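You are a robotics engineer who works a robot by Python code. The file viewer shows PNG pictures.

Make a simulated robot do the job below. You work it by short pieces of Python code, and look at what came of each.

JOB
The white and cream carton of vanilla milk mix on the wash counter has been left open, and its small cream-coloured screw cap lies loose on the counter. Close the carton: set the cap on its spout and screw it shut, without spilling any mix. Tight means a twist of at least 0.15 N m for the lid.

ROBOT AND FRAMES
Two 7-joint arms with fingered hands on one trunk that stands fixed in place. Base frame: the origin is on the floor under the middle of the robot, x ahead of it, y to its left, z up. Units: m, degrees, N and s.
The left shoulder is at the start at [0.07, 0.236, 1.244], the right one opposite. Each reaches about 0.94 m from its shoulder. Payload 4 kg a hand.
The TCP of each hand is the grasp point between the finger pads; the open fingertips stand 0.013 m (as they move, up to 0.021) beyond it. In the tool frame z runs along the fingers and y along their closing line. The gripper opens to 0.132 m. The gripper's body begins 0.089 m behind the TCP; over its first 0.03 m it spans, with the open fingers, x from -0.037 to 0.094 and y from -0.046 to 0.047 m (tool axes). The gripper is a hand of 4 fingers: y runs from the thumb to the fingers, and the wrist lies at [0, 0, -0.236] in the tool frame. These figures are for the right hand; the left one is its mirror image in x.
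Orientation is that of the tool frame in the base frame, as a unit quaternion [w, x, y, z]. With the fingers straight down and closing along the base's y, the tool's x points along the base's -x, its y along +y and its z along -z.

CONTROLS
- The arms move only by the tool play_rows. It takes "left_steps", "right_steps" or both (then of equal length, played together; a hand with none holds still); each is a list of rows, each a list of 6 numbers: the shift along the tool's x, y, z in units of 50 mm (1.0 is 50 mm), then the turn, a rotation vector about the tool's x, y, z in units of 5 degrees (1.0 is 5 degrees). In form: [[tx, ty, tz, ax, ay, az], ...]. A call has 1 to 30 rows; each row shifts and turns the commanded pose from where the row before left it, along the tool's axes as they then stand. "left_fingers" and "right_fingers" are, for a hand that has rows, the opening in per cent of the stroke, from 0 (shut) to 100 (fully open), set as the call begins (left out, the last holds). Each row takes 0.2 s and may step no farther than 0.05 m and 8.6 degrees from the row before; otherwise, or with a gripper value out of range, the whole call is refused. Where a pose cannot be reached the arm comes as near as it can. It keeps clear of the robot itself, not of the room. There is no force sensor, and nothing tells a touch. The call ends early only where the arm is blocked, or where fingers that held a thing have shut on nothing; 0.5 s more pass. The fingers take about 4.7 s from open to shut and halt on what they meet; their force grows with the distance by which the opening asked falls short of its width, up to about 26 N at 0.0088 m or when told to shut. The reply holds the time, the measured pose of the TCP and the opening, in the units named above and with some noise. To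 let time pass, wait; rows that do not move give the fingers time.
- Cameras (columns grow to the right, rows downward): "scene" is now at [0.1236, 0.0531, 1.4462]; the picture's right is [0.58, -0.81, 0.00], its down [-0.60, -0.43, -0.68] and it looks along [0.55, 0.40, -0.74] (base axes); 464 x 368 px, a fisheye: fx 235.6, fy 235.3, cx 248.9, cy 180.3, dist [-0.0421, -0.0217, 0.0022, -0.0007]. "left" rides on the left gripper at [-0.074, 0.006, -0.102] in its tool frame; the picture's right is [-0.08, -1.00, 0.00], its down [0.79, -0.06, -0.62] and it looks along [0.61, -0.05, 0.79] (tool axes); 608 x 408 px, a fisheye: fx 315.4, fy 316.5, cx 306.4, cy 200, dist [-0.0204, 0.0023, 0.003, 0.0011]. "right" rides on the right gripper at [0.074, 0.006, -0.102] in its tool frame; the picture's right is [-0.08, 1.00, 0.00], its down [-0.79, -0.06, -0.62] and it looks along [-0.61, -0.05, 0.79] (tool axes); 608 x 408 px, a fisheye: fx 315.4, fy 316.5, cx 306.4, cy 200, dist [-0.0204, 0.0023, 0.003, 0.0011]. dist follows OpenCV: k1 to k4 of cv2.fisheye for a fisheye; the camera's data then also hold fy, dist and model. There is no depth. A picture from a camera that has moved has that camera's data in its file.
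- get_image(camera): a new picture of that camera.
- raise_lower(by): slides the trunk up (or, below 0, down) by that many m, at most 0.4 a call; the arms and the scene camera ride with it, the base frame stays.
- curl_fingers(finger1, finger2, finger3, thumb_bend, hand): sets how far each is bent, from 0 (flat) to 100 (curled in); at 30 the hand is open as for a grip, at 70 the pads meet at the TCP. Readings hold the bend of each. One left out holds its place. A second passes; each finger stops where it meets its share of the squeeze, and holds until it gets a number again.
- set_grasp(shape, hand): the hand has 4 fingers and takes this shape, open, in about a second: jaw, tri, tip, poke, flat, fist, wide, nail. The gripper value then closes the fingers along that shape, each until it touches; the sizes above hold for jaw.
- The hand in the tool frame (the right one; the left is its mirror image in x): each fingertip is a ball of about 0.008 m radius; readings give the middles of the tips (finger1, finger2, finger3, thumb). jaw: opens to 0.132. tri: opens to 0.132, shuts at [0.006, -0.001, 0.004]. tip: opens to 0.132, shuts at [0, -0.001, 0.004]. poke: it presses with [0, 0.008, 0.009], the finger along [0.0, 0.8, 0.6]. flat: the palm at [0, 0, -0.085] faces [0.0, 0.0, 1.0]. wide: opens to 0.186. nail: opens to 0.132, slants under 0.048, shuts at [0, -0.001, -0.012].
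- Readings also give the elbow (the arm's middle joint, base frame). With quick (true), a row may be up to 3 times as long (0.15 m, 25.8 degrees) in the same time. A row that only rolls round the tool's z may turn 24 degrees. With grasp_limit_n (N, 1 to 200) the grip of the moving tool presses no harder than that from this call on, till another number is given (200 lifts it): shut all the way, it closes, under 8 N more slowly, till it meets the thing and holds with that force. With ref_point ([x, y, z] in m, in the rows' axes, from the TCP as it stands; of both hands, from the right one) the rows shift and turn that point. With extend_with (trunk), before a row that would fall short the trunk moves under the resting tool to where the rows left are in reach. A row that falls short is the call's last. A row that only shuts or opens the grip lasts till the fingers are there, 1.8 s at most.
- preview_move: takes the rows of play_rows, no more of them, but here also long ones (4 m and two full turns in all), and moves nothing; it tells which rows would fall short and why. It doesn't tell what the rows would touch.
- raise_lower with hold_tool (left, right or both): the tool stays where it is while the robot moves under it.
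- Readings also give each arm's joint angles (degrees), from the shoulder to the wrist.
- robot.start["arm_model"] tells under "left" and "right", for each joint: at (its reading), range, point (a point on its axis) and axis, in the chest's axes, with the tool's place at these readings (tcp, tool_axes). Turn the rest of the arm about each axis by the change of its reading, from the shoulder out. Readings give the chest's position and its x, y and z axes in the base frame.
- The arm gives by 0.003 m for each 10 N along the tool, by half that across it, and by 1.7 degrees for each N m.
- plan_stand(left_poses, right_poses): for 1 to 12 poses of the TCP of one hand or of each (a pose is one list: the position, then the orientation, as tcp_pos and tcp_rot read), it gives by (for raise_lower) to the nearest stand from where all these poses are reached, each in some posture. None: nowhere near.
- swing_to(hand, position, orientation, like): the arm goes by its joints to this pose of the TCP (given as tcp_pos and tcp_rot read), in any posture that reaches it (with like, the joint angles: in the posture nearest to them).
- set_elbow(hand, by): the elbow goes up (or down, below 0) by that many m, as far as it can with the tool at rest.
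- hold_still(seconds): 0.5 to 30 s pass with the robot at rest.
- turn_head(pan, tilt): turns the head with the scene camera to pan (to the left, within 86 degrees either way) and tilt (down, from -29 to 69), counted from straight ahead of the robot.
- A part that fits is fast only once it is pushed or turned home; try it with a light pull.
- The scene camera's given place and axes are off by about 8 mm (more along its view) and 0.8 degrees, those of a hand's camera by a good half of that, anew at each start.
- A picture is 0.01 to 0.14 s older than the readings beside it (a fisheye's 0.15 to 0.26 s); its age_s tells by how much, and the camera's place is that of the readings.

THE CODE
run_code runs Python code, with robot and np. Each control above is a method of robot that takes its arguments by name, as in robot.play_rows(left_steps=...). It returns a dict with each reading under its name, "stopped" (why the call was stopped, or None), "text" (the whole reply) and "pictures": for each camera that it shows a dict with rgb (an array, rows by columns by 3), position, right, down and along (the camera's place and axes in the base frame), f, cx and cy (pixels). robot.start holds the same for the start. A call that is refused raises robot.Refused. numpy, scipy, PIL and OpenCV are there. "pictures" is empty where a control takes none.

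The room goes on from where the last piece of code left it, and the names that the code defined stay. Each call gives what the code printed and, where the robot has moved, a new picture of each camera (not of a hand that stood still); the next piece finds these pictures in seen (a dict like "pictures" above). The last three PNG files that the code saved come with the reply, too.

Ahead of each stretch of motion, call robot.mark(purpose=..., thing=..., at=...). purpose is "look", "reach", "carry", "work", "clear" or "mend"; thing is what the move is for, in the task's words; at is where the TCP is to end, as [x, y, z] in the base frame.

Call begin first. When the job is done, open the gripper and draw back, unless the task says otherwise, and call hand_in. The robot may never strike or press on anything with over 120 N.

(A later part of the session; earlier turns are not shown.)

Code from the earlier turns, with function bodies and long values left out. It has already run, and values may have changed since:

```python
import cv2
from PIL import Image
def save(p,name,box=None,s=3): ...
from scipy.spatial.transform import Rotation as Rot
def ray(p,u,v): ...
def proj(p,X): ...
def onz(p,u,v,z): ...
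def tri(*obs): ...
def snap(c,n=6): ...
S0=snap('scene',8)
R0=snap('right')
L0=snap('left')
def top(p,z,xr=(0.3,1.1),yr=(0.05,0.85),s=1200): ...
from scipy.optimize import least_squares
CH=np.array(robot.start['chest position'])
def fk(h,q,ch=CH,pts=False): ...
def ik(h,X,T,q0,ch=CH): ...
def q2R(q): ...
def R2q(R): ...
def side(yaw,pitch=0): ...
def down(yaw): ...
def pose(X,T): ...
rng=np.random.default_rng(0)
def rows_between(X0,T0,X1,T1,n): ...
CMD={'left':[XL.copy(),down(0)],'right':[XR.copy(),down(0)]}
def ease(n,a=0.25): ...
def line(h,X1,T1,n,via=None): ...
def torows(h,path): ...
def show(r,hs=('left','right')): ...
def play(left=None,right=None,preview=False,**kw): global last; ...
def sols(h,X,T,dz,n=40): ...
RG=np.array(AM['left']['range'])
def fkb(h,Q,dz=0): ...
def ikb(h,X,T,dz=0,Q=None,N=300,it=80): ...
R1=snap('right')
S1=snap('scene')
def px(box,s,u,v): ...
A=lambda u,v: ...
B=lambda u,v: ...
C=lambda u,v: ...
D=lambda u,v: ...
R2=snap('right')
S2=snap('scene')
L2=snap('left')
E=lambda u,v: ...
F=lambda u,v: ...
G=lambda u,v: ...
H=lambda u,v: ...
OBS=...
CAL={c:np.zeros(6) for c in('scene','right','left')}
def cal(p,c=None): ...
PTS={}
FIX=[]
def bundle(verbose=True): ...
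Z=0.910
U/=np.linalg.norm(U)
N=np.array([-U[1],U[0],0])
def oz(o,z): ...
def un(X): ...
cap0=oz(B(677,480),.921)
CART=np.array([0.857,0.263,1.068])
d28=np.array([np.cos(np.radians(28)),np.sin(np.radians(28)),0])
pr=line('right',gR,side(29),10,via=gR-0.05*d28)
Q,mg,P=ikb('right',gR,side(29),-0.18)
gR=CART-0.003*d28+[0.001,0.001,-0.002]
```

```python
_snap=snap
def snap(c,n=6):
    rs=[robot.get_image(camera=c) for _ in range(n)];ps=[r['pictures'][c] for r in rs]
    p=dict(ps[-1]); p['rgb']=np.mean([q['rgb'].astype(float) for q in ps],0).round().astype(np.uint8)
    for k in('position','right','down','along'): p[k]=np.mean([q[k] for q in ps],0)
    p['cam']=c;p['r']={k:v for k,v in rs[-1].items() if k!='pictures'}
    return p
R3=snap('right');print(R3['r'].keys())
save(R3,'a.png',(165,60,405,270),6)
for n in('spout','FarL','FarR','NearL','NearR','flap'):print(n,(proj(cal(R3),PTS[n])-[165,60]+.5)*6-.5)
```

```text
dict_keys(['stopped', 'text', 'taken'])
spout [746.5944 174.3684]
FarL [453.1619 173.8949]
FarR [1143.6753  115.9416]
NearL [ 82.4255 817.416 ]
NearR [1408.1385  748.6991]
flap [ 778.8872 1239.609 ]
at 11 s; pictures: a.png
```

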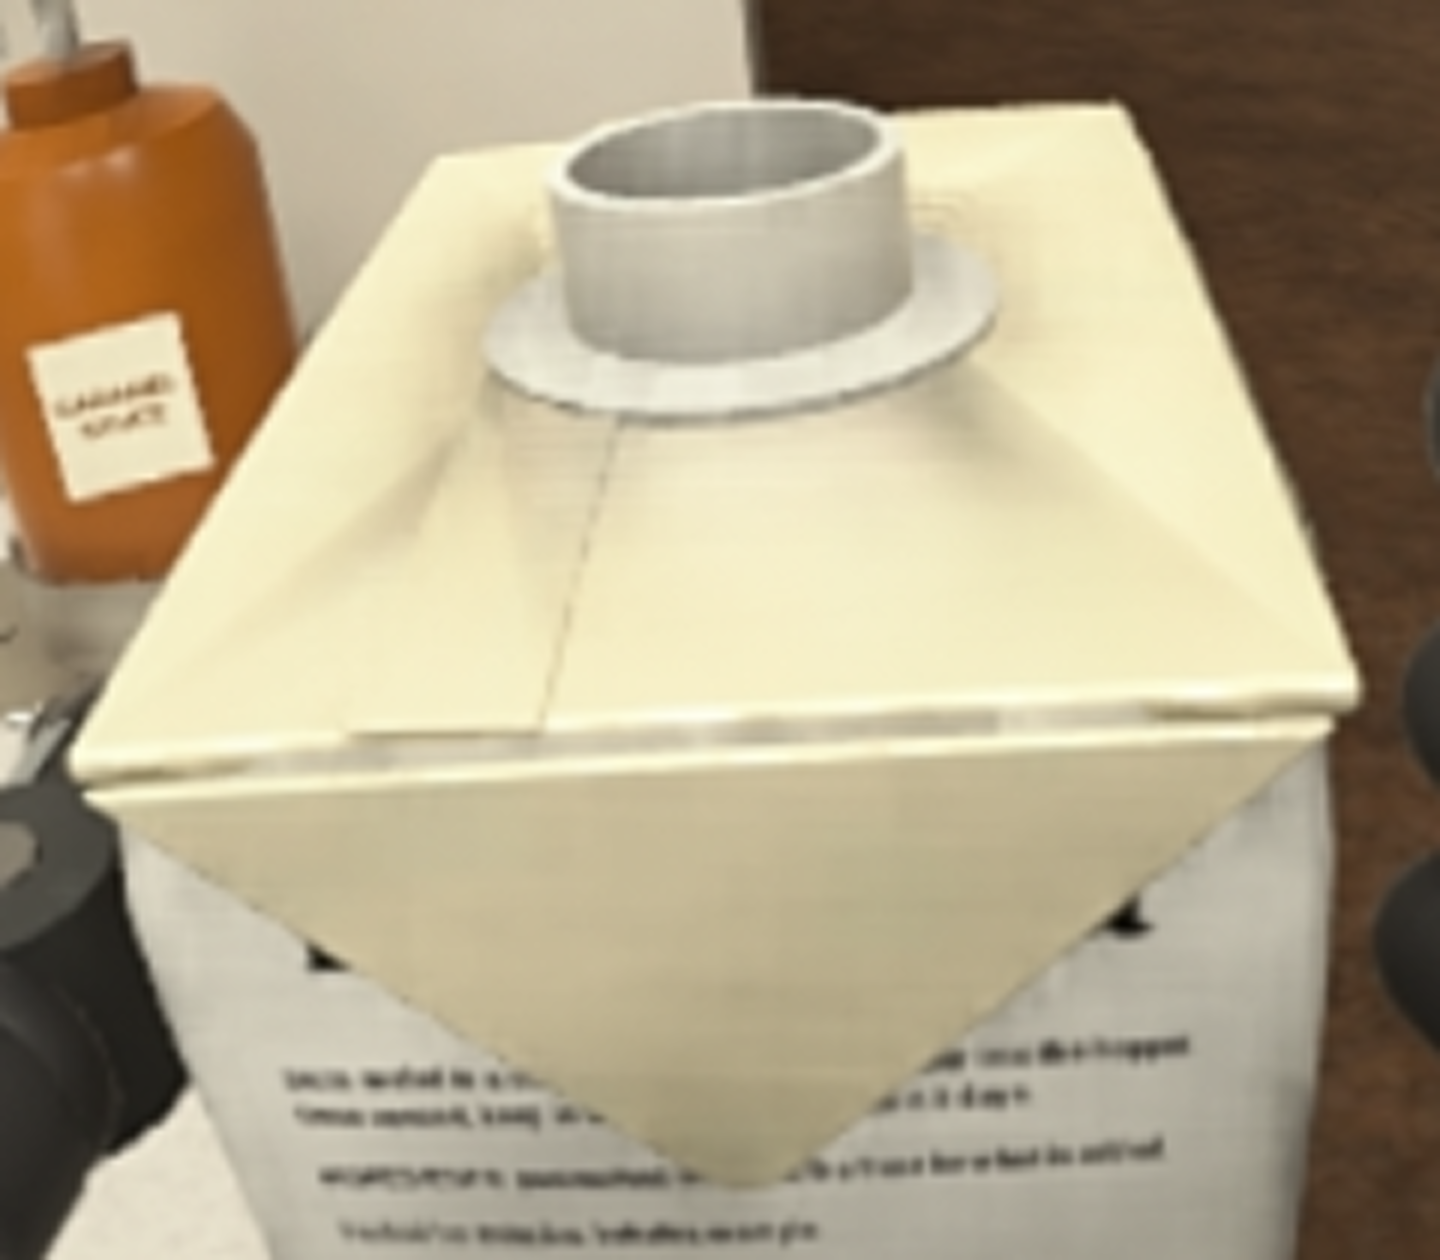

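```python
I=lambda u,v:(R3,*px((165,60),6,u,v))
for n,o in dict(spout=I(727,153),FarL=I(436,158),FarR=I(1120,102),NearL=I(72,765),NearR=I(1362,685),flap=I(742,1196)).items(): OBS[n].append(o)
print(R3['r'])
bundle(False)
for n in('spout','FarL','FarR','NearL','NearR'):print(n,PTS[n])
X=np.array(last['right_tcp_pos']);T=q2R(last['right_tcp_rot'])
off=T.T@(np.mean([PTS[n] for n in('FarL','FarR','NearL','NearR')],0)-X);print('carton top in tool',off)
if abs(off[1])<0.003:
    g=CMD['right'][0]+[0,0,-0.004]+T[:,1]*(off[1]+0.001)
    robot.mark(purpose='reach',thing='carton',at=[float(v) for v in g])
    p=line('right',g,None,2);r=play(None,p+[p[-1]]*6,right_fingers=0,grasp_limit_n=22)
```

```text
{'stopped': None, 'text': 'taken', 'taken': ''}
scene [-0.1  2.  15.5] [ 0.04 -0.02  0.23]
right [5.7 4.  1.8] [ 0.75 -0.13 -0.05]
left [ 0.  0. -0.] [-0.  0. -0.]
spout [0.8617 0.2638 1.1064]
FarL [0.8876 0.3111 1.0957]
FarR [0.9148 0.2594 1.0958]
NearL [0.8091 0.2685 1.0947]
NearR [0.8369 0.2175 1.0942]
carton top in tool [0.0263 0.0014 0.0087]
t 14.1 stopped None chest [0.0025, 0.0017, 1.064]
left [0.3512 0.4367 1.0556] err mm [ 0.9  0.2 -1.5] deg [-0.11  0.11  0.11] open 0.1321 [30.0, 30.0, 30.0, 30.0] 
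   q [11.8, 145.5, 1.6, 114.4, -76.2, 55.5, -153.6] elbow [0.0423, 0.432, 1.3508] 
   tips [[-0.0231, 0.0746, 0.0049], [0.0, 0.0737, 0.0053], [0.0225, 0.0741, 0.0051], [0.0003, -0.0763, 0.004]]
right [0.8553 0.258  1.0639] err mm [-1.2 -2.5  1.9] deg [-0.02  0.08 -0.01] open 0.0535 [56.0, 56.0, 56.0, 52.0] 
   q [78.3, -17.1, -59.9, 38.3, 3.3, -22.7, 143.7] elbow [0.3908, -0.1052, 1.0139] 
   tips [[0.0222, 0.0326, 0.0051], [-0.0001, 0.0323, 0.0056], [-0.023, 0.0319, 0.0052], [-0.0007, -0.0388, 0.0025]]
at 14 s; pictures: scene, right
```

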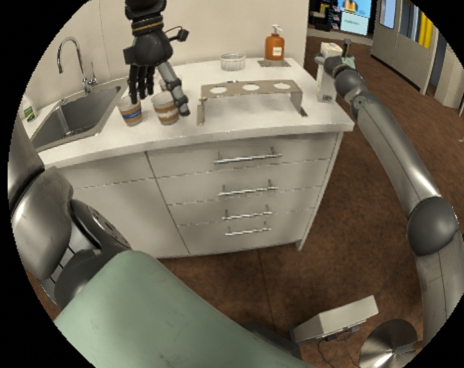

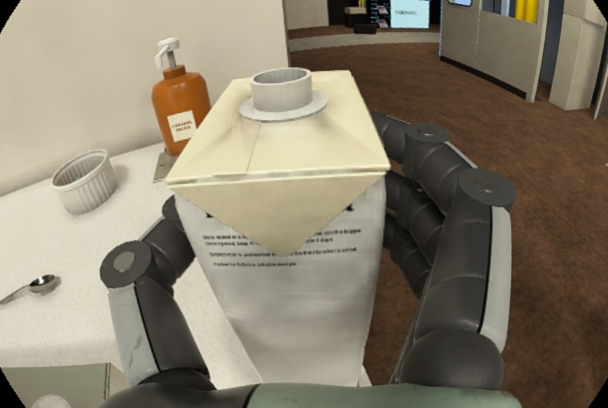

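```python
R4=snap('right');G0=[CMD['right'][0].copy(),CMD['right'][1].copy()];G0read=np.array(last['right_tcp_pos']);G0rot=q2R(last['right_tcp_rot'])
W=G0[0]+[-0.150,-0.044,0]
robot.mark(purpose='carry',thing='carton',at=[float(v) for v in W])
def sm(x): x=np.clip(x,0,1);return x*x*(3-2*x)
n=16;path=[]
for i in range(1,n+1):
    path.append((G0[0]+(W-G0[0])*sm((i-2)/(n-2))+np.array([0,0,0.02])*sm(i/5),G0[1]))
t=play(None,path,preview=True)
if 'every row' in t: r=play(None,path)
```

```text
every row is in reach
right fingertips at the last pose, as now bent (base frame): [[0.725, 0.189, 1.107], [0.725, 0.189, 1.084], [0.725, 0.189, 1.061], [0.689, 0.25, 1.084]]
t 18.5 stopped None chest [0.0029, 0.0013, 1.0645]
left [0.3516 0.4367 1.0553] err mm [ 1.3  0.2 -1.8] deg [-0.11  0.11  0.11] open 0.1321 [30.0, 30.0, 30.0, 30.0] 
   q [11.8, 145.4, 1.5, 114.5, -76.1, 55.4, -153.6] elbow [0.0423, 0.432, 1.3508] 
   tips [[-0.0231, 0.0746, 0.0049], [0.0, 0.0737, 0.0053], [0.0225, 0.0741, 0.0051], [0.0003, -0.0763, 0.004]]
right [0.7066 0.2144 1.0836] err mm [ 0.1 -2.1  1.6] deg [ 0.02 -0.08 -0.17] open 0.0535 [56.0, 56.0, 56.0, 52.0] 
   q [68.5, 2.0, -64.7, 90.5, 7.5, -53.6, 142.1] elbow [0.3984, -0.2186, 0.9508] 
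   tips [[0.0222, 0.0326, 0.0051], [-0.0001, 0.0323, 0.0056], [-0.023, 0.0319, 0.0052], [-0.0007, -0.0388, 0.0025]]
at 19 s; pictures: scene, right
```

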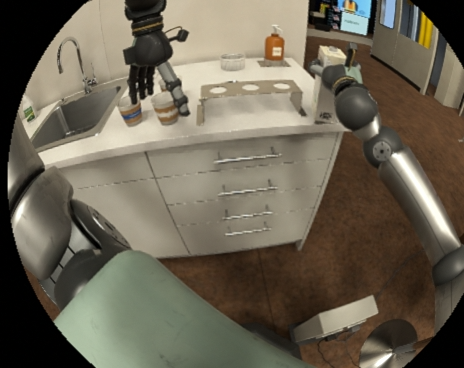

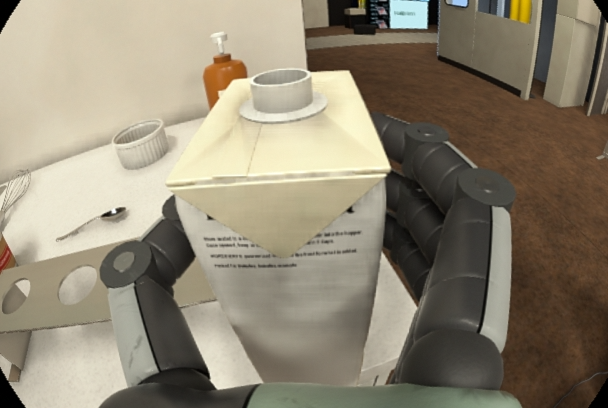

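```python
r=robot.raise_lower(by=0.28,hold_tool='right')
CMD['left'][0]=CMD['left'][0]+[0,0,0.28]
show(r);last=r;print(r['text'][:200])
```

```text
t 23.4 stopped None chest [0.0046, 0.0032, 1.3433]
left [0.3518 0.4383 1.3359] err mm [ 1.5  1.8 -1.2] deg [-0.11  0.11  0.11] open 0.1321 [30.0, 30.0, 30.0, 30.0] 
   q [11.9, 145.5, 1.4, 114.5, -76.1, 55.5, -153.6] elbow [0.0423, 0.431, 1.6307] 
   tips [[-0.0231, 0.0746, 0.0049], [0.0, 0.0737, 0.0053], [0.0225, 0.0741, 0.0051], [0.0003, -0.0763, 0.004]]
right [0.7063 0.2141 1.0835] err mm [-0.2 -2.4  1.5] deg [-0.   -0.    0.16] open 0.0539 [56.0, 56.0, 56.0, 52.0] 
   q [54.0, 1.3, -91.2, 71.3, 37.8, -30.3, 140.6] elbow [0.3472, -0.212, 1.1365] 
   tips [[0.0222, 0.0326, 0.0051], [-0.0001, 0.0323, 0.0056], [-0.023, 0.0319, 0.0052], [-0.0007, -0.0388, 0.0025]]
t: 23.4
left_tcp_pos: [0.3518, 0.4383, 1.3359]
left_tcp_rot: [-0.001, -0.001, 1.0, -0.001]
left_opening: 0.1321
left_shape: jaw
left_bend: [30.0, 30.0, 30.0, 30.0]
left_fingertips: [[-0.0231, 0.0746,
at 23 s; pictures: scene, right, left
```

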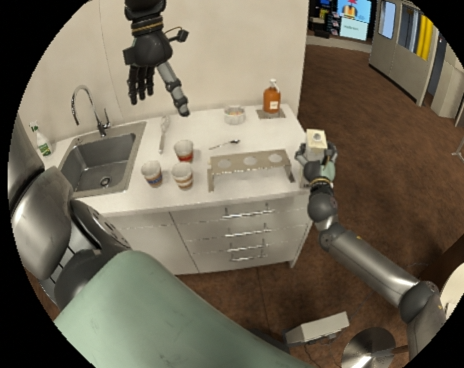

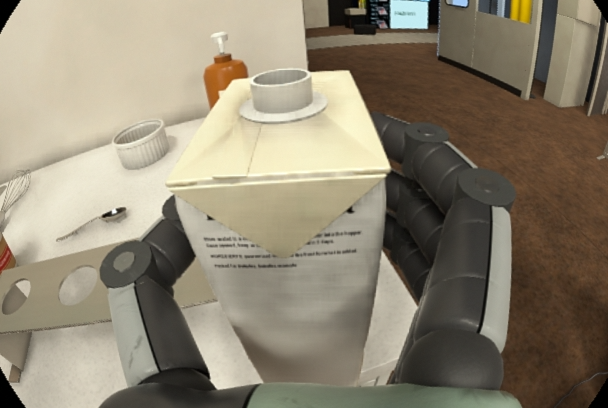

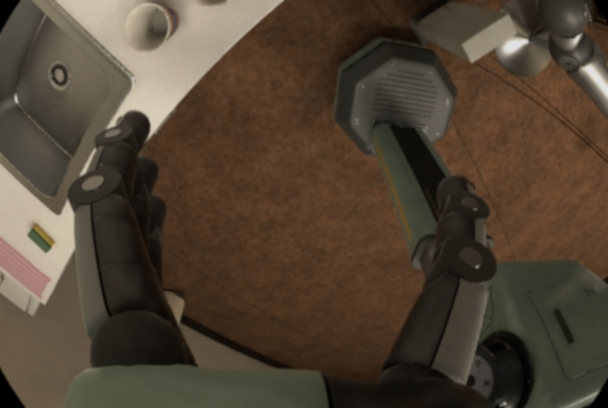

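```python
W2=W+[0,0,-0.0005]
r=play(None,line('right',W2,None,5))
q0=np.array(r['left_joint angles'])
for z in (1.10,1.16):
  Q,mg,P=ikb('left',[0.592,0.574,z],down(44.5),0.1,N=600)
  for nm,m in [('flip',Q[:,1]>90),('up+',(Q[:,1]<=90)&(Q[:,5]>0)&(Q[:,2]>0))]:
    q1=Q[m][0];print(z,nm,q1.round(),mg[m][0])
    QQ=q0+np.linspace(0,1,11)[:,None]*(q1-q0);x,t,PP,_=fkb('left',QQ,0.1)
    if z==1.1: print(np.c_[x,t[:,:,2],PP[:,3]].round(2))
```

```text
t 24.6 stopped None chest [0.0046, 0.0033, 1.3434]
left [0.3518 0.4383 1.336 ] err mm [ 1.5  1.8 -1.1] deg [-0.11  0.11  0.11] open 0.1321 [30.0, 30.0, 30.0, 30.0] 
   q [11.9, 145.5, 1.4, 114.5, -76.1, 55.6, -153.7] elbow [0.0423, 0.431, 1.6307] 
   tips [[-0.0231, 0.0746, 0.0049], [0.0, 0.0737, 0.0053], [0.0225, 0.0741, 0.0051], [0.0003, -0.0763, 0.004]]
right [0.7057 0.2148 1.0647] err mm [-0.8 -1.7  3.2] deg [ 0.1  -0.06  0.06] open 0.0539 [56.0, 56.0, 56.0, 52.0] 
   q [52.3, 0.3, -91.5, 68.1, 38.7, -27.7, 140.7] elbow [0.3426, -0.2052, 1.1302] 
   tips [[0.0222, 0.0326, 0.0051], [-0.0001, 0.0323, 0.0056], [-0.023, 0.0319, 0.0052], [-0.0007, -0.0388, 0.0025]]
1.1 flip [ -59.  140.   20.   55.  -61.   46. -124.] 7.416503861711874
[[ 0.35  0.43  1.34  0.    0.   -1.    0.04  0.43  1.63]
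 [ 0.38  0.44  1.33  0.   -0.01 -1.    0.08  0.43  1.63]
 [ 0.42  0.45  1.32  0.01 -0.02 -1.    0.11  0.43  1.63]
 [ 0.45  0.46  1.31  0.01 -0.03 -1.    0.14  0.44  1.62]
 [ 0.48  0.47  1.29  0.01 -0.04 -1.    0.18  0.44  1.61]
 [ 0.51  0.48  1.26  0.01 -0.04 -1.    0.21  0.44  1.59]
 [ 0.54  0.49  1.24  0.01 -0.04 -1.    0.24  0.44  1.57]
 [ 0.56  0.51  1.21  0.01 -0.04 -1.    0.26  0.45  1.55]
 [ 0.58  0.53  1.17  0.01 -0.03 -1.    0.28  0.45  1.52]
 [ 0.59  0.55  1.14  0.01 -0.02 -1.    0.3   0.45  1.49]
 [ 0.59  0.57  1.1  -0.    0.   -1.    0.32  0.45  1.46]]
1.1 up+ [113.  19. 127.  53.  65.  44. -30.] 18.692749713555116
[[ 0.35  0.43  1.34  0.    0.   -1.    0.04  0.43  1.63]
 [ 0.43  0.36  1.47  0.48 -0.29 -0.83  0.01  0.48  1.58]
 [ 0.4   0.3   1.66  0.71 -0.6  -0.37 -0.01  0.53  1.52]
 [ 0.24  0.31  1.83  0.57 -0.8   0.18  0.    0.56  1.45]
 [ 0.    0.4   1.88  0.11 -0.8   0.59  0.04  0.58  1.39]
 [-0.21  0.55  1.78 -0.46 -0.6   0.65  0.09  0.58  1.35]
 [-0.3   0.72  1.56 -0.89 -0.28  0.36  0.16  0.57  1.33]
 [-0.2   0.85  1.29 -0.99  0.03 -0.14  0.23  0.54  1.33]
 [ 0.05  0.87  1.09 -0.76  0.2  -0.62  0.3   0.5   1.35]
 [ 0.35  0.77  1.03 -0.36  0.18 -0.92  0.35  0.44  1.4 ]
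 [ 0.59  0.57  1.1  -0.    0.   -1.    0.37  0.37  1.45]]
1.16 flip [ -59.  142.   27.   44.  -78.   47. -139.] 5.382360506442552
1.16 up+ [121.  20. 131.  53.  64.  54. -31.] 16.16071836083853
at 25 s; pictures: scene, right
```

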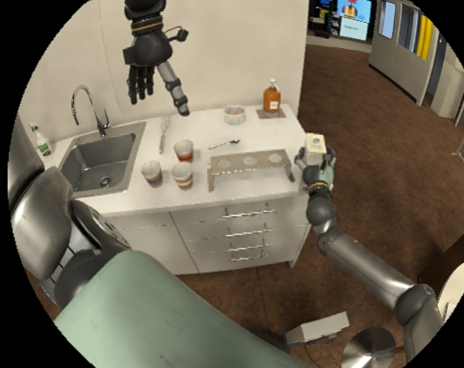

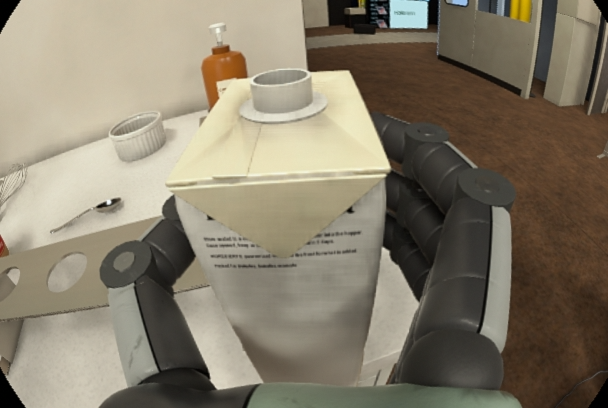

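```python
R5=snap('right');S5=snap('scene')
pL=np.array([0.592,0.574,1.13])
robot.mark(purpose='reach',thing='cap',at=[float(v) for v in pL])
try:
    r=robot.swing_to(hand='left',position=[float(v) for v in pL],orientation=R2q(down(44.5)),like=[117,20,129,53,64,49,-30])
    CMD['left']=[pL.copy(),down(44.5)];last=r;show(r)
except robot.Refused as e: print('refused',e)
```

```text
refused it found no way there; nothing moved
at 25 s; pictures: scene
```

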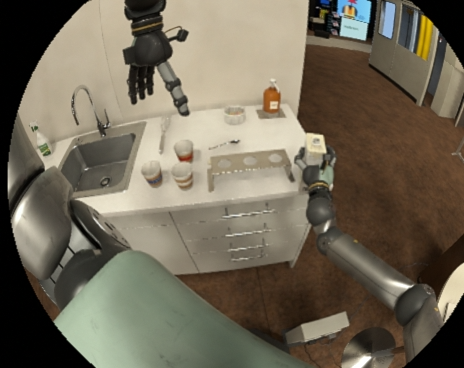

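```python
def best(X,yaw=44.5,dz=0.1,T=None):
    Q0=np.array([110,30,-130,50,-70,35,-110.])+rng.normal(0,15,(200,7))
    Q,mg,P=ikb('left',X,down(yaw) if T is None else T,dz,Q=Q0)
    m=(Q[:,1]<=90)&(Q[:,5]>-20)&(Q[:,2]<-60)
    return (Q[m][0],mg[m][0]) if m.any() else (None,None)
for X in ([0.592,0.574,0.915],[0.592,0.574,1.0],[0.592,0.574,1.05],[0.592,0.574,1.10],[0.585,0.545,1.11],[0.62,0.5,1.12],[0.65,0.4,1.15],[0.707,0.217,1.16],[0.707,0.217,1.115]):
    q1,m=best(X);print(X,None if q1 is None else (q1.round(),m.round()))
q1,m=best([0.585,0.545,1.11])
QQ=q0+np.linspace(0,1,11)[:,None]*(q1-q0);x,t,PP,_=fkb('left',QQ,0.1);print(np.c_[x,t[:,:,2],PP[:,3]].round(2))
print('cup tops',tri((cal(R1),*B(255,208)[1:]),(cal(S0),179.3,126.5)))
```

```text
[0.592, 0.574, 0.915] (array([  88.,   43., -127.,   37.,  -63.,   29., -134.]), np.float64(20.0))
[0.592, 0.574, 1.0] (array([ 101.,   46., -133.,   46.,  -70.,   29., -134.]), np.float64(14.0))
[0.592, 0.574, 1.05] (array([ 108.,   46., -136.,   47.,  -73.,   32., -135.]), np.float64(11.0))
[0.592, 0.574, 1.1] (array([ 114.,   44., -141.,   46.,  -78.,   36., -137.]), np.float64(6.0))
[0.585, 0.545, 1.11] (array([ 119.,   46., -140.,   57.,  -77.,   32., -130.]), np.float64(7.0))
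[0.62, 0.5, 1.12] (array([ 117.,   39., -140.,   53.,  -77.,   36., -127.]), np.float64(7.0))
[0.65, 0.4, 1.15] (array([ 119.,   29., -139.,   56.,  -76.,   40., -115.]), np.float64(8.0))
[0.707, 0.217, 1.16] (array([ 110.,    1., -145.,   31.,  -80.,   56., -110.]), np.float64(2.0))
[0.707, 0.217, 1.115] (array([ 108.,    5., -138.,   38.,  -75.,   47., -104.]), np.float64(9.0))
[[ 0.35  0.43  1.34  0.    0.   -1.    0.04  0.43  1.63]
 [ 0.34  0.49  1.32  0.14 -0.18 -0.97  0.    0.48  1.58]
 [ 0.34  0.54  1.28  0.24 -0.33 -0.91 -0.01  0.52  1.52]
 [ 0.35  0.55  1.21  0.29 -0.46 -0.84 -0.01  0.56  1.46]
 [ 0.37  0.54  1.15  0.28 -0.56 -0.78  0.02  0.58  1.4 ]
 [ 0.41  0.52  1.09  0.23 -0.63 -0.74  0.07  0.58  1.36]
 [ 0.44  0.49  1.05  0.15 -0.64 -0.75  0.12  0.58  1.34]
 [ 0.47  0.47  1.02  0.05 -0.6  -0.8   0.18  0.56  1.34]
 [ 0.51  0.47  1.02 -0.02 -0.47 -0.88  0.24  0.54  1.36]
 [ 0.55  0.49  1.04 -0.04 -0.27 -0.96  0.28  0.51  1.4 ]
 [ 0.58  0.55  1.11 -0.    0.   -1.    0.3   0.47  1.45]]
cup tops (array([0.5431, 0.6666, 0.9785]), [0.004821429716234758, 0.0048214297162344965])
at 25 s; pictures: none, as the robot has not moved
```

```python
pL=np.array([0.59,0.565,1.095])
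q1,m=best(pL);print(q1,m)
X0=CMD['left'][0]
def pathq(qm): 
    s=np.linspace(0,1,11)[:,None];return np.r_[q0+s*(qm-q0),qm+s[1:]*(q1-qm)]
def cost(qm):
    x,t,PP,_=fkb('left',pathq(qm),0.1);ref=X0+np.linspace(0,1,21)[:,None]*(pL-X0)
    return np.r_[(x-ref).ravel(),0.08*t[:,:2,2].ravel(),3*np.minimum(0,x[:,2]-1.10),1e-4*(qm[6]+130)]
res=least_squares(cost,(q0+q1)/2,bounds=(RG[:,0]+6,RG[:,1]-6));qm=res.x;print(qm.round())
x,t,PP,_=fkb('left',pathq(qm),0.1);print(np.c_[x,t[:,:,2],PP[:,3]].round(2))
```

```text
[ 114.7947   45.0303 -139.8078   49.9481  -76.7582   33.4561 -134.3438] 7.19222544165234
[ 137.   91. -111.  102.  -78.   21. -132.]
[[ 0.35  0.43  1.34  0.    0.   -1.    0.04  0.43  1.63]
 [ 0.33  0.48  1.34  0.15 -0.07 -0.99 -0.01  0.46  1.6 ]
 [ 0.32  0.52  1.33  0.27 -0.15 -0.95 -0.05  0.49  1.55]
 [ 0.32  0.54  1.3   0.36 -0.23 -0.9  -0.07  0.51  1.5 ]
 [ 0.33  0.55  1.27  0.43 -0.3  -0.85 -0.07  0.54  1.45]
 [ 0.35  0.54  1.24  0.48 -0.37 -0.8  -0.06  0.55  1.4 ]
 [ 0.38  0.53  1.22  0.5  -0.43 -0.76 -0.04  0.57  1.36]
 [ 0.42  0.51  1.21  0.5  -0.46 -0.73 -0.    0.58  1.34]
 [ 0.45  0.49  1.21  0.5  -0.47 -0.73  0.03  0.58  1.33]
 [ 0.49  0.47  1.22  0.5  -0.45 -0.74  0.07  0.58  1.34]
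 [ 0.51  0.46  1.24  0.51 -0.4  -0.76  0.09  0.58  1.36]
 [ 0.53  0.47  1.22  0.44 -0.39 -0.81  0.12  0.58  1.37]
 [ 0.53  0.48  1.2   0.38 -0.37 -0.85  0.14  0.57  1.39]
 [ 0.54  0.49  1.18  0.32 -0.34 -0.88  0.16  0.57  1.4 ]
 [ 0.55  0.5   1.16  0.26 -0.31 -0.91  0.18  0.56  1.41]
 [ 0.56  0.51  1.14  0.2  -0.27 -0.94  0.21  0.55  1.42]
 [ 0.56  0.52  1.13  0.15 -0.23 -0.96  0.23  0.53  1.43]
 [ 0.57  0.53  1.11  0.1  -0.18 -0.98  0.25  0.52  1.43]
 [ 0.57  0.54  1.1   0.06 -0.12 -0.99  0.27  0.5   1.43]
 [ 0.58  0.56  1.1   0.03 -0.06 -1.    0.29  0.48  1.43]
 [ 0.59  0.57  1.09 -0.    0.   -1.    0.32  0.47  1.43]]
at 25 s; pictures: none, as the robot has not moved
```

```python
xm,Tm=fk('left',qm,CH+[0,0,0.1]);Tm=Rot.from_matrix(Tm).as_matrix()
robot.mark(purpose='reach',thing='cap',at=[float(v) for v in pL])
try:
    r=robot.swing_to(hand='left',position=[float(v) for v in xm],orientation=R2q(Tm),like=[float(v) for v in qm])
    CMD['left']=[xm.copy(),Tm];last=r;show(r,['left'])
    if np.abs(np.array(r['left_joint angles'])-qm).max()<25 and not r['stopped']:
        r=robot.swing_to(hand='left',position=[float(v) for v in pL],orientation=R2q(down(44.5)),like=[float(v) for v in q1])
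        CMD['left']=[pL.copy(),down(44.5)];last=r;show(r)
except robot.Refused as e: print('refused',e)
```

```text
t 30.4 stopped None chest [0.0047, 0.0036, 1.3431]
left [0.5138 0.4622 1.237 ] err mm [-1.   0.9  0.4] deg [-0.18 -0.03 -0.06] open 0.1321 [30.0, 30.0, 30.0, 30.0] 
   q [121.1, 91.2, -94.0, 103.2, -78.5, 21.5, -131.1] elbow [0.0899, 0.5834, 1.351] 
   tips [[-0.0231, 0.0746, 0.0049], [0.0, 0.0737, 0.0053], [0.0225, 0.0741, 0.0051], [0.0003, -0.0763, 0.004]]
t 32.7 stopped None chest [0.0056, 0.0042, 1.3415]
left [0.591  0.566  1.0949] err mm [ 1.   1.  -0.1] deg [-0.11 -0.04 -0.09] open 0.1321 [30.0, 30.0, 30.0, 30.0] 
   q [116.2, 46.7, -137.7, 52.4, -78.3, 30.9, -134.1] elbow [0.3072, 0.4739, 1.434] 
   tips [[-0.0231, 0.0746, 0.0049], [0.0, 0.0737, 0.0053], [0.0225, 0.0741, 0.0051], [0.0003, -0.0763, 0.004]]
right [0.7057 0.215  1.0646] err mm [-0.8 -1.5  3.1] deg [-0.   -0.   -0.19] open 0.0539 [56.0, 56.0, 56.0, 52.0] 
   q [52.3, 0.5, -91.5, 68.6, 38.8, -28.0, 140.5] elbow [0.3427, -0.206, 1.1284] 
   tips [[0.0222, 0.0326, 0.0051], [-0.0001, 0.0323, 0.0056], [-0.023, 0.0319, 0.0052], [-0.0007, -0.0388, 0.0025]]
at 33 s; pictures: scene, right, left
```

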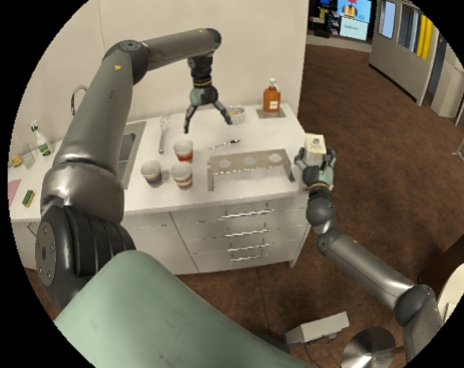

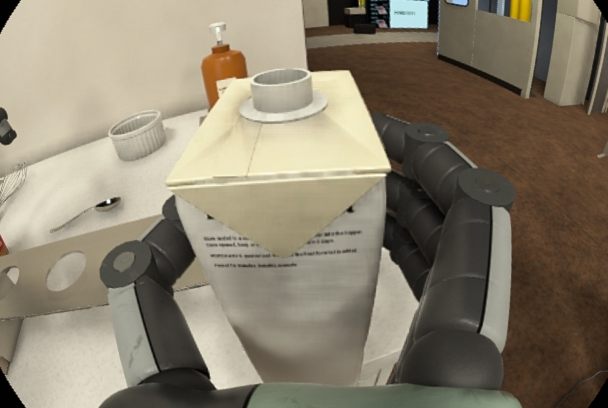

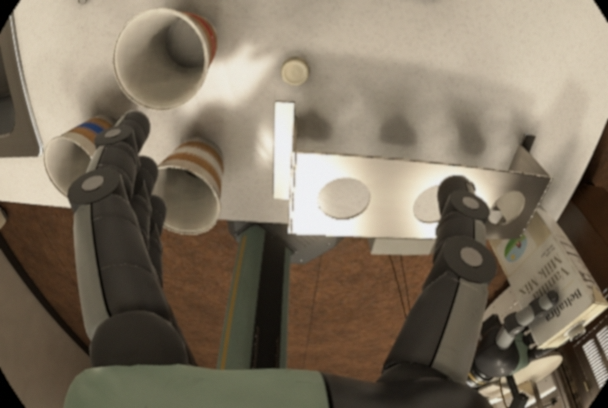

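```python
L6=snap('left');S6=snap('scene')
save(L6,'a.png',(260,45,330,115),14)
save(L6,'b.png',(100,0,400,250),5)
save(L6,'c.png',(420,120,608,408),5)
```

```text
at 33 s; pictures: a.png, b.png, c.png
```

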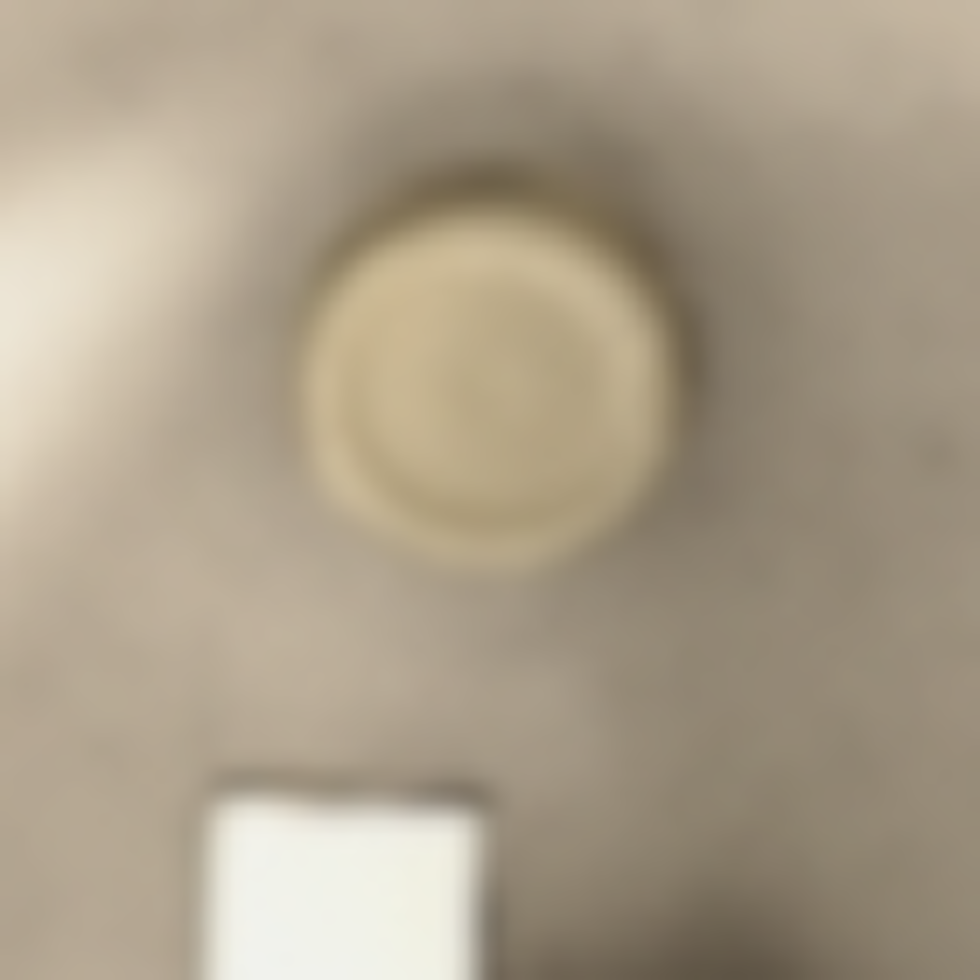

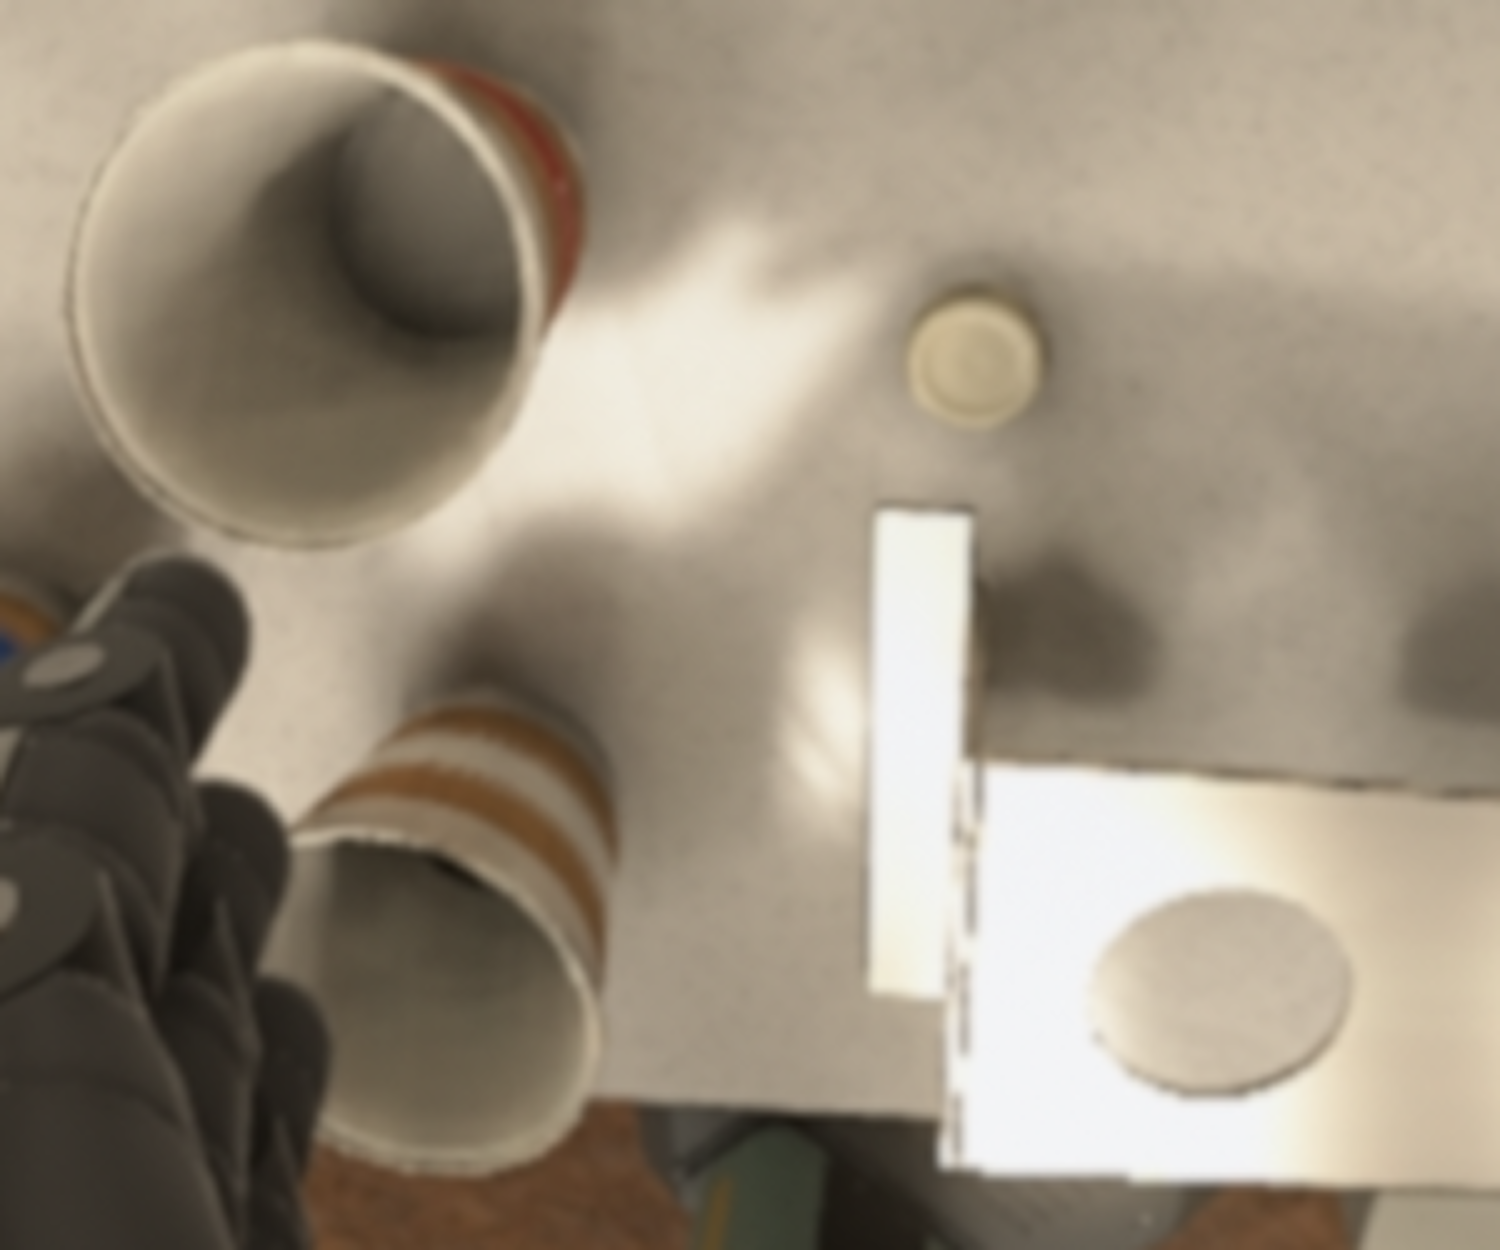

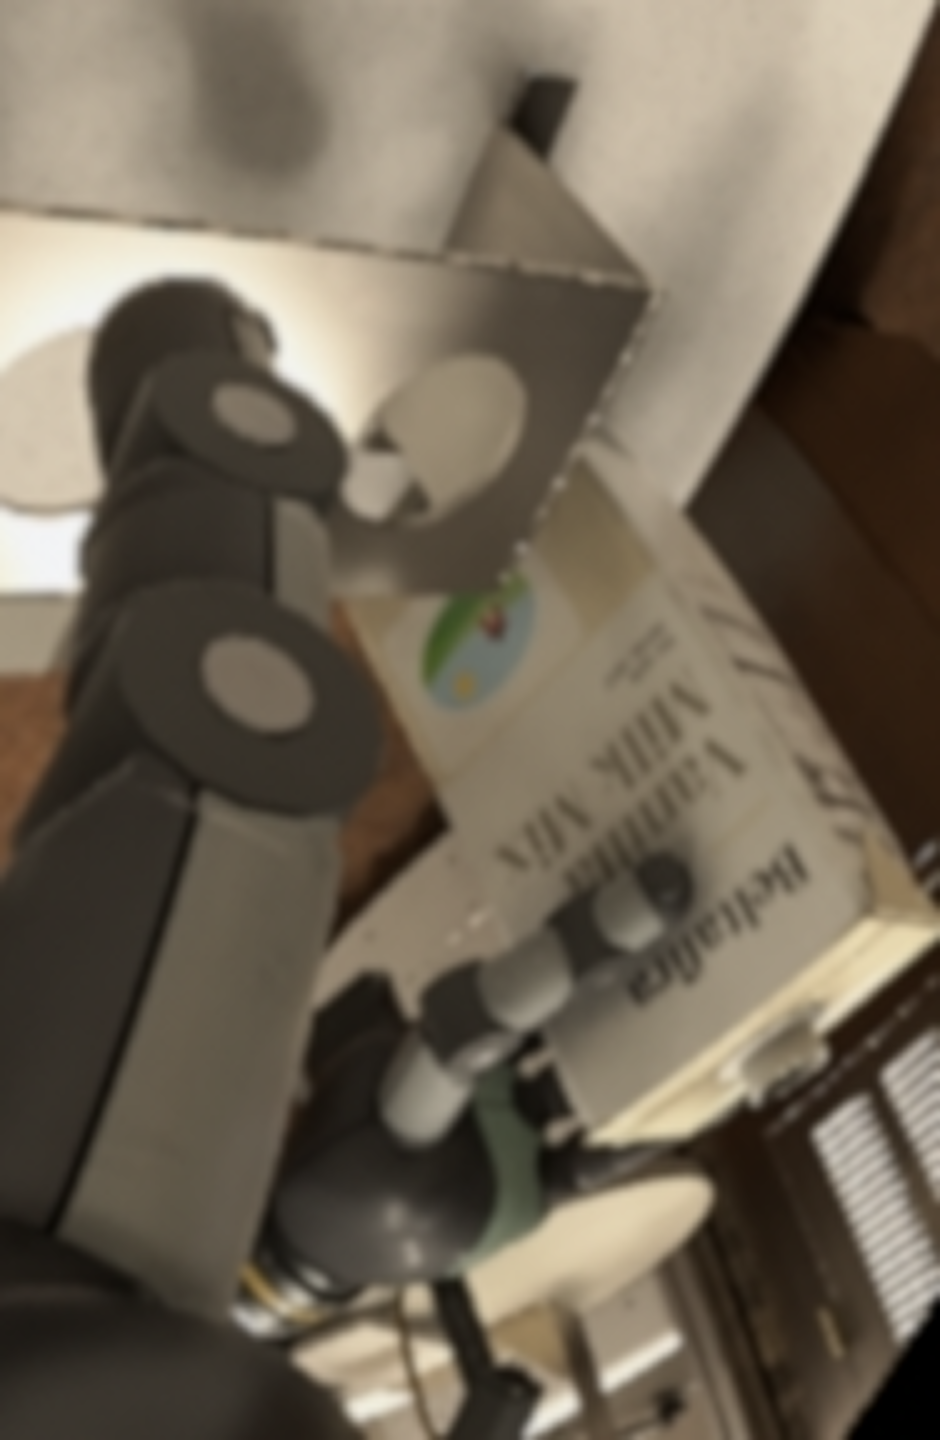

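```python
def tips(r,h):
    X=np.array(r[h+'_tcp_pos']);T=q2R(r[h+'_tcp_rot']);return [X+T@np.array(t) for t in r[h+'_fingertips']]
def ball(p,c,rad):
    d=c-p['position'];L=np.linalg.norm(d);d/=L;a=np.cross(d,[.3,.2,1]);a/=np.linalg.norm(a);b=np.cross(d,a)
    th=np.linspace(0,2*np.pi,60)[:,None];s=rad/L
    return p['position']+L*(d*np.sqrt(1-s*s)+s*(a*np.cos(th)+b*np.sin(th)))
def circ(c,rad,T=np.eye(3),n=72):
    th=np.linspace(0,2*np.pi,n)[:,None];return np.array(c)+rad*(T[:,0]*np.cos(th)+T[:,1]*np.sin(th))
def over(p,curves,name,box,s,gamma=1.0):
    im=p['rgb'][box[1]:box[3],box[0]:box[2]];im=(255*(im/255.)**gamma).astype(np.uint8);im=cv2.resize(im,None,fx=s,fy=s,interpolation=cv2.INTER_CUBIC)
    cols=[(255,0,0),(0,200,0),(0,80,255),(255,0,255),(0,220,220),(255,160,0)]
    for i,c in enumerate(curves):
        uv=(proj(p,np.atleast_2d(c))-box[:2]+.5)*s-.5
        for u,v in uv: cv2.circle(im,(int(round(u)),int(round(v))),1,cols[i%6],-1)
    if name: Image.fromarray(im).save(name)
    return im
r6=last
cs=[ball(L6,t,.008) for t in tips(r6,'left')]
Image.fromarray(np.hstack([over(L6,cs,None,(100,100,180,240),8,.6),over(L6,cs,None,(425,120,505,260),8,.6)])).save('a.png')
cs=[ball(R0,t,.008) for t in tips(robot.start,'right')]
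Rx=dict(R0);Rx['rgb']=R0['rgb'].copy();Rx['rgb'][:,:300]=R2['rgb'][:,:300]
Image.fromarray(np.hstack([over(Rx,cs,None,(425,100,505,240),8,.6),over(Rx,cs,None,(100,120,180,260),8,.6)])).save('b.png')
```

```text
at 33 s; pictures: a.png, b.png
```

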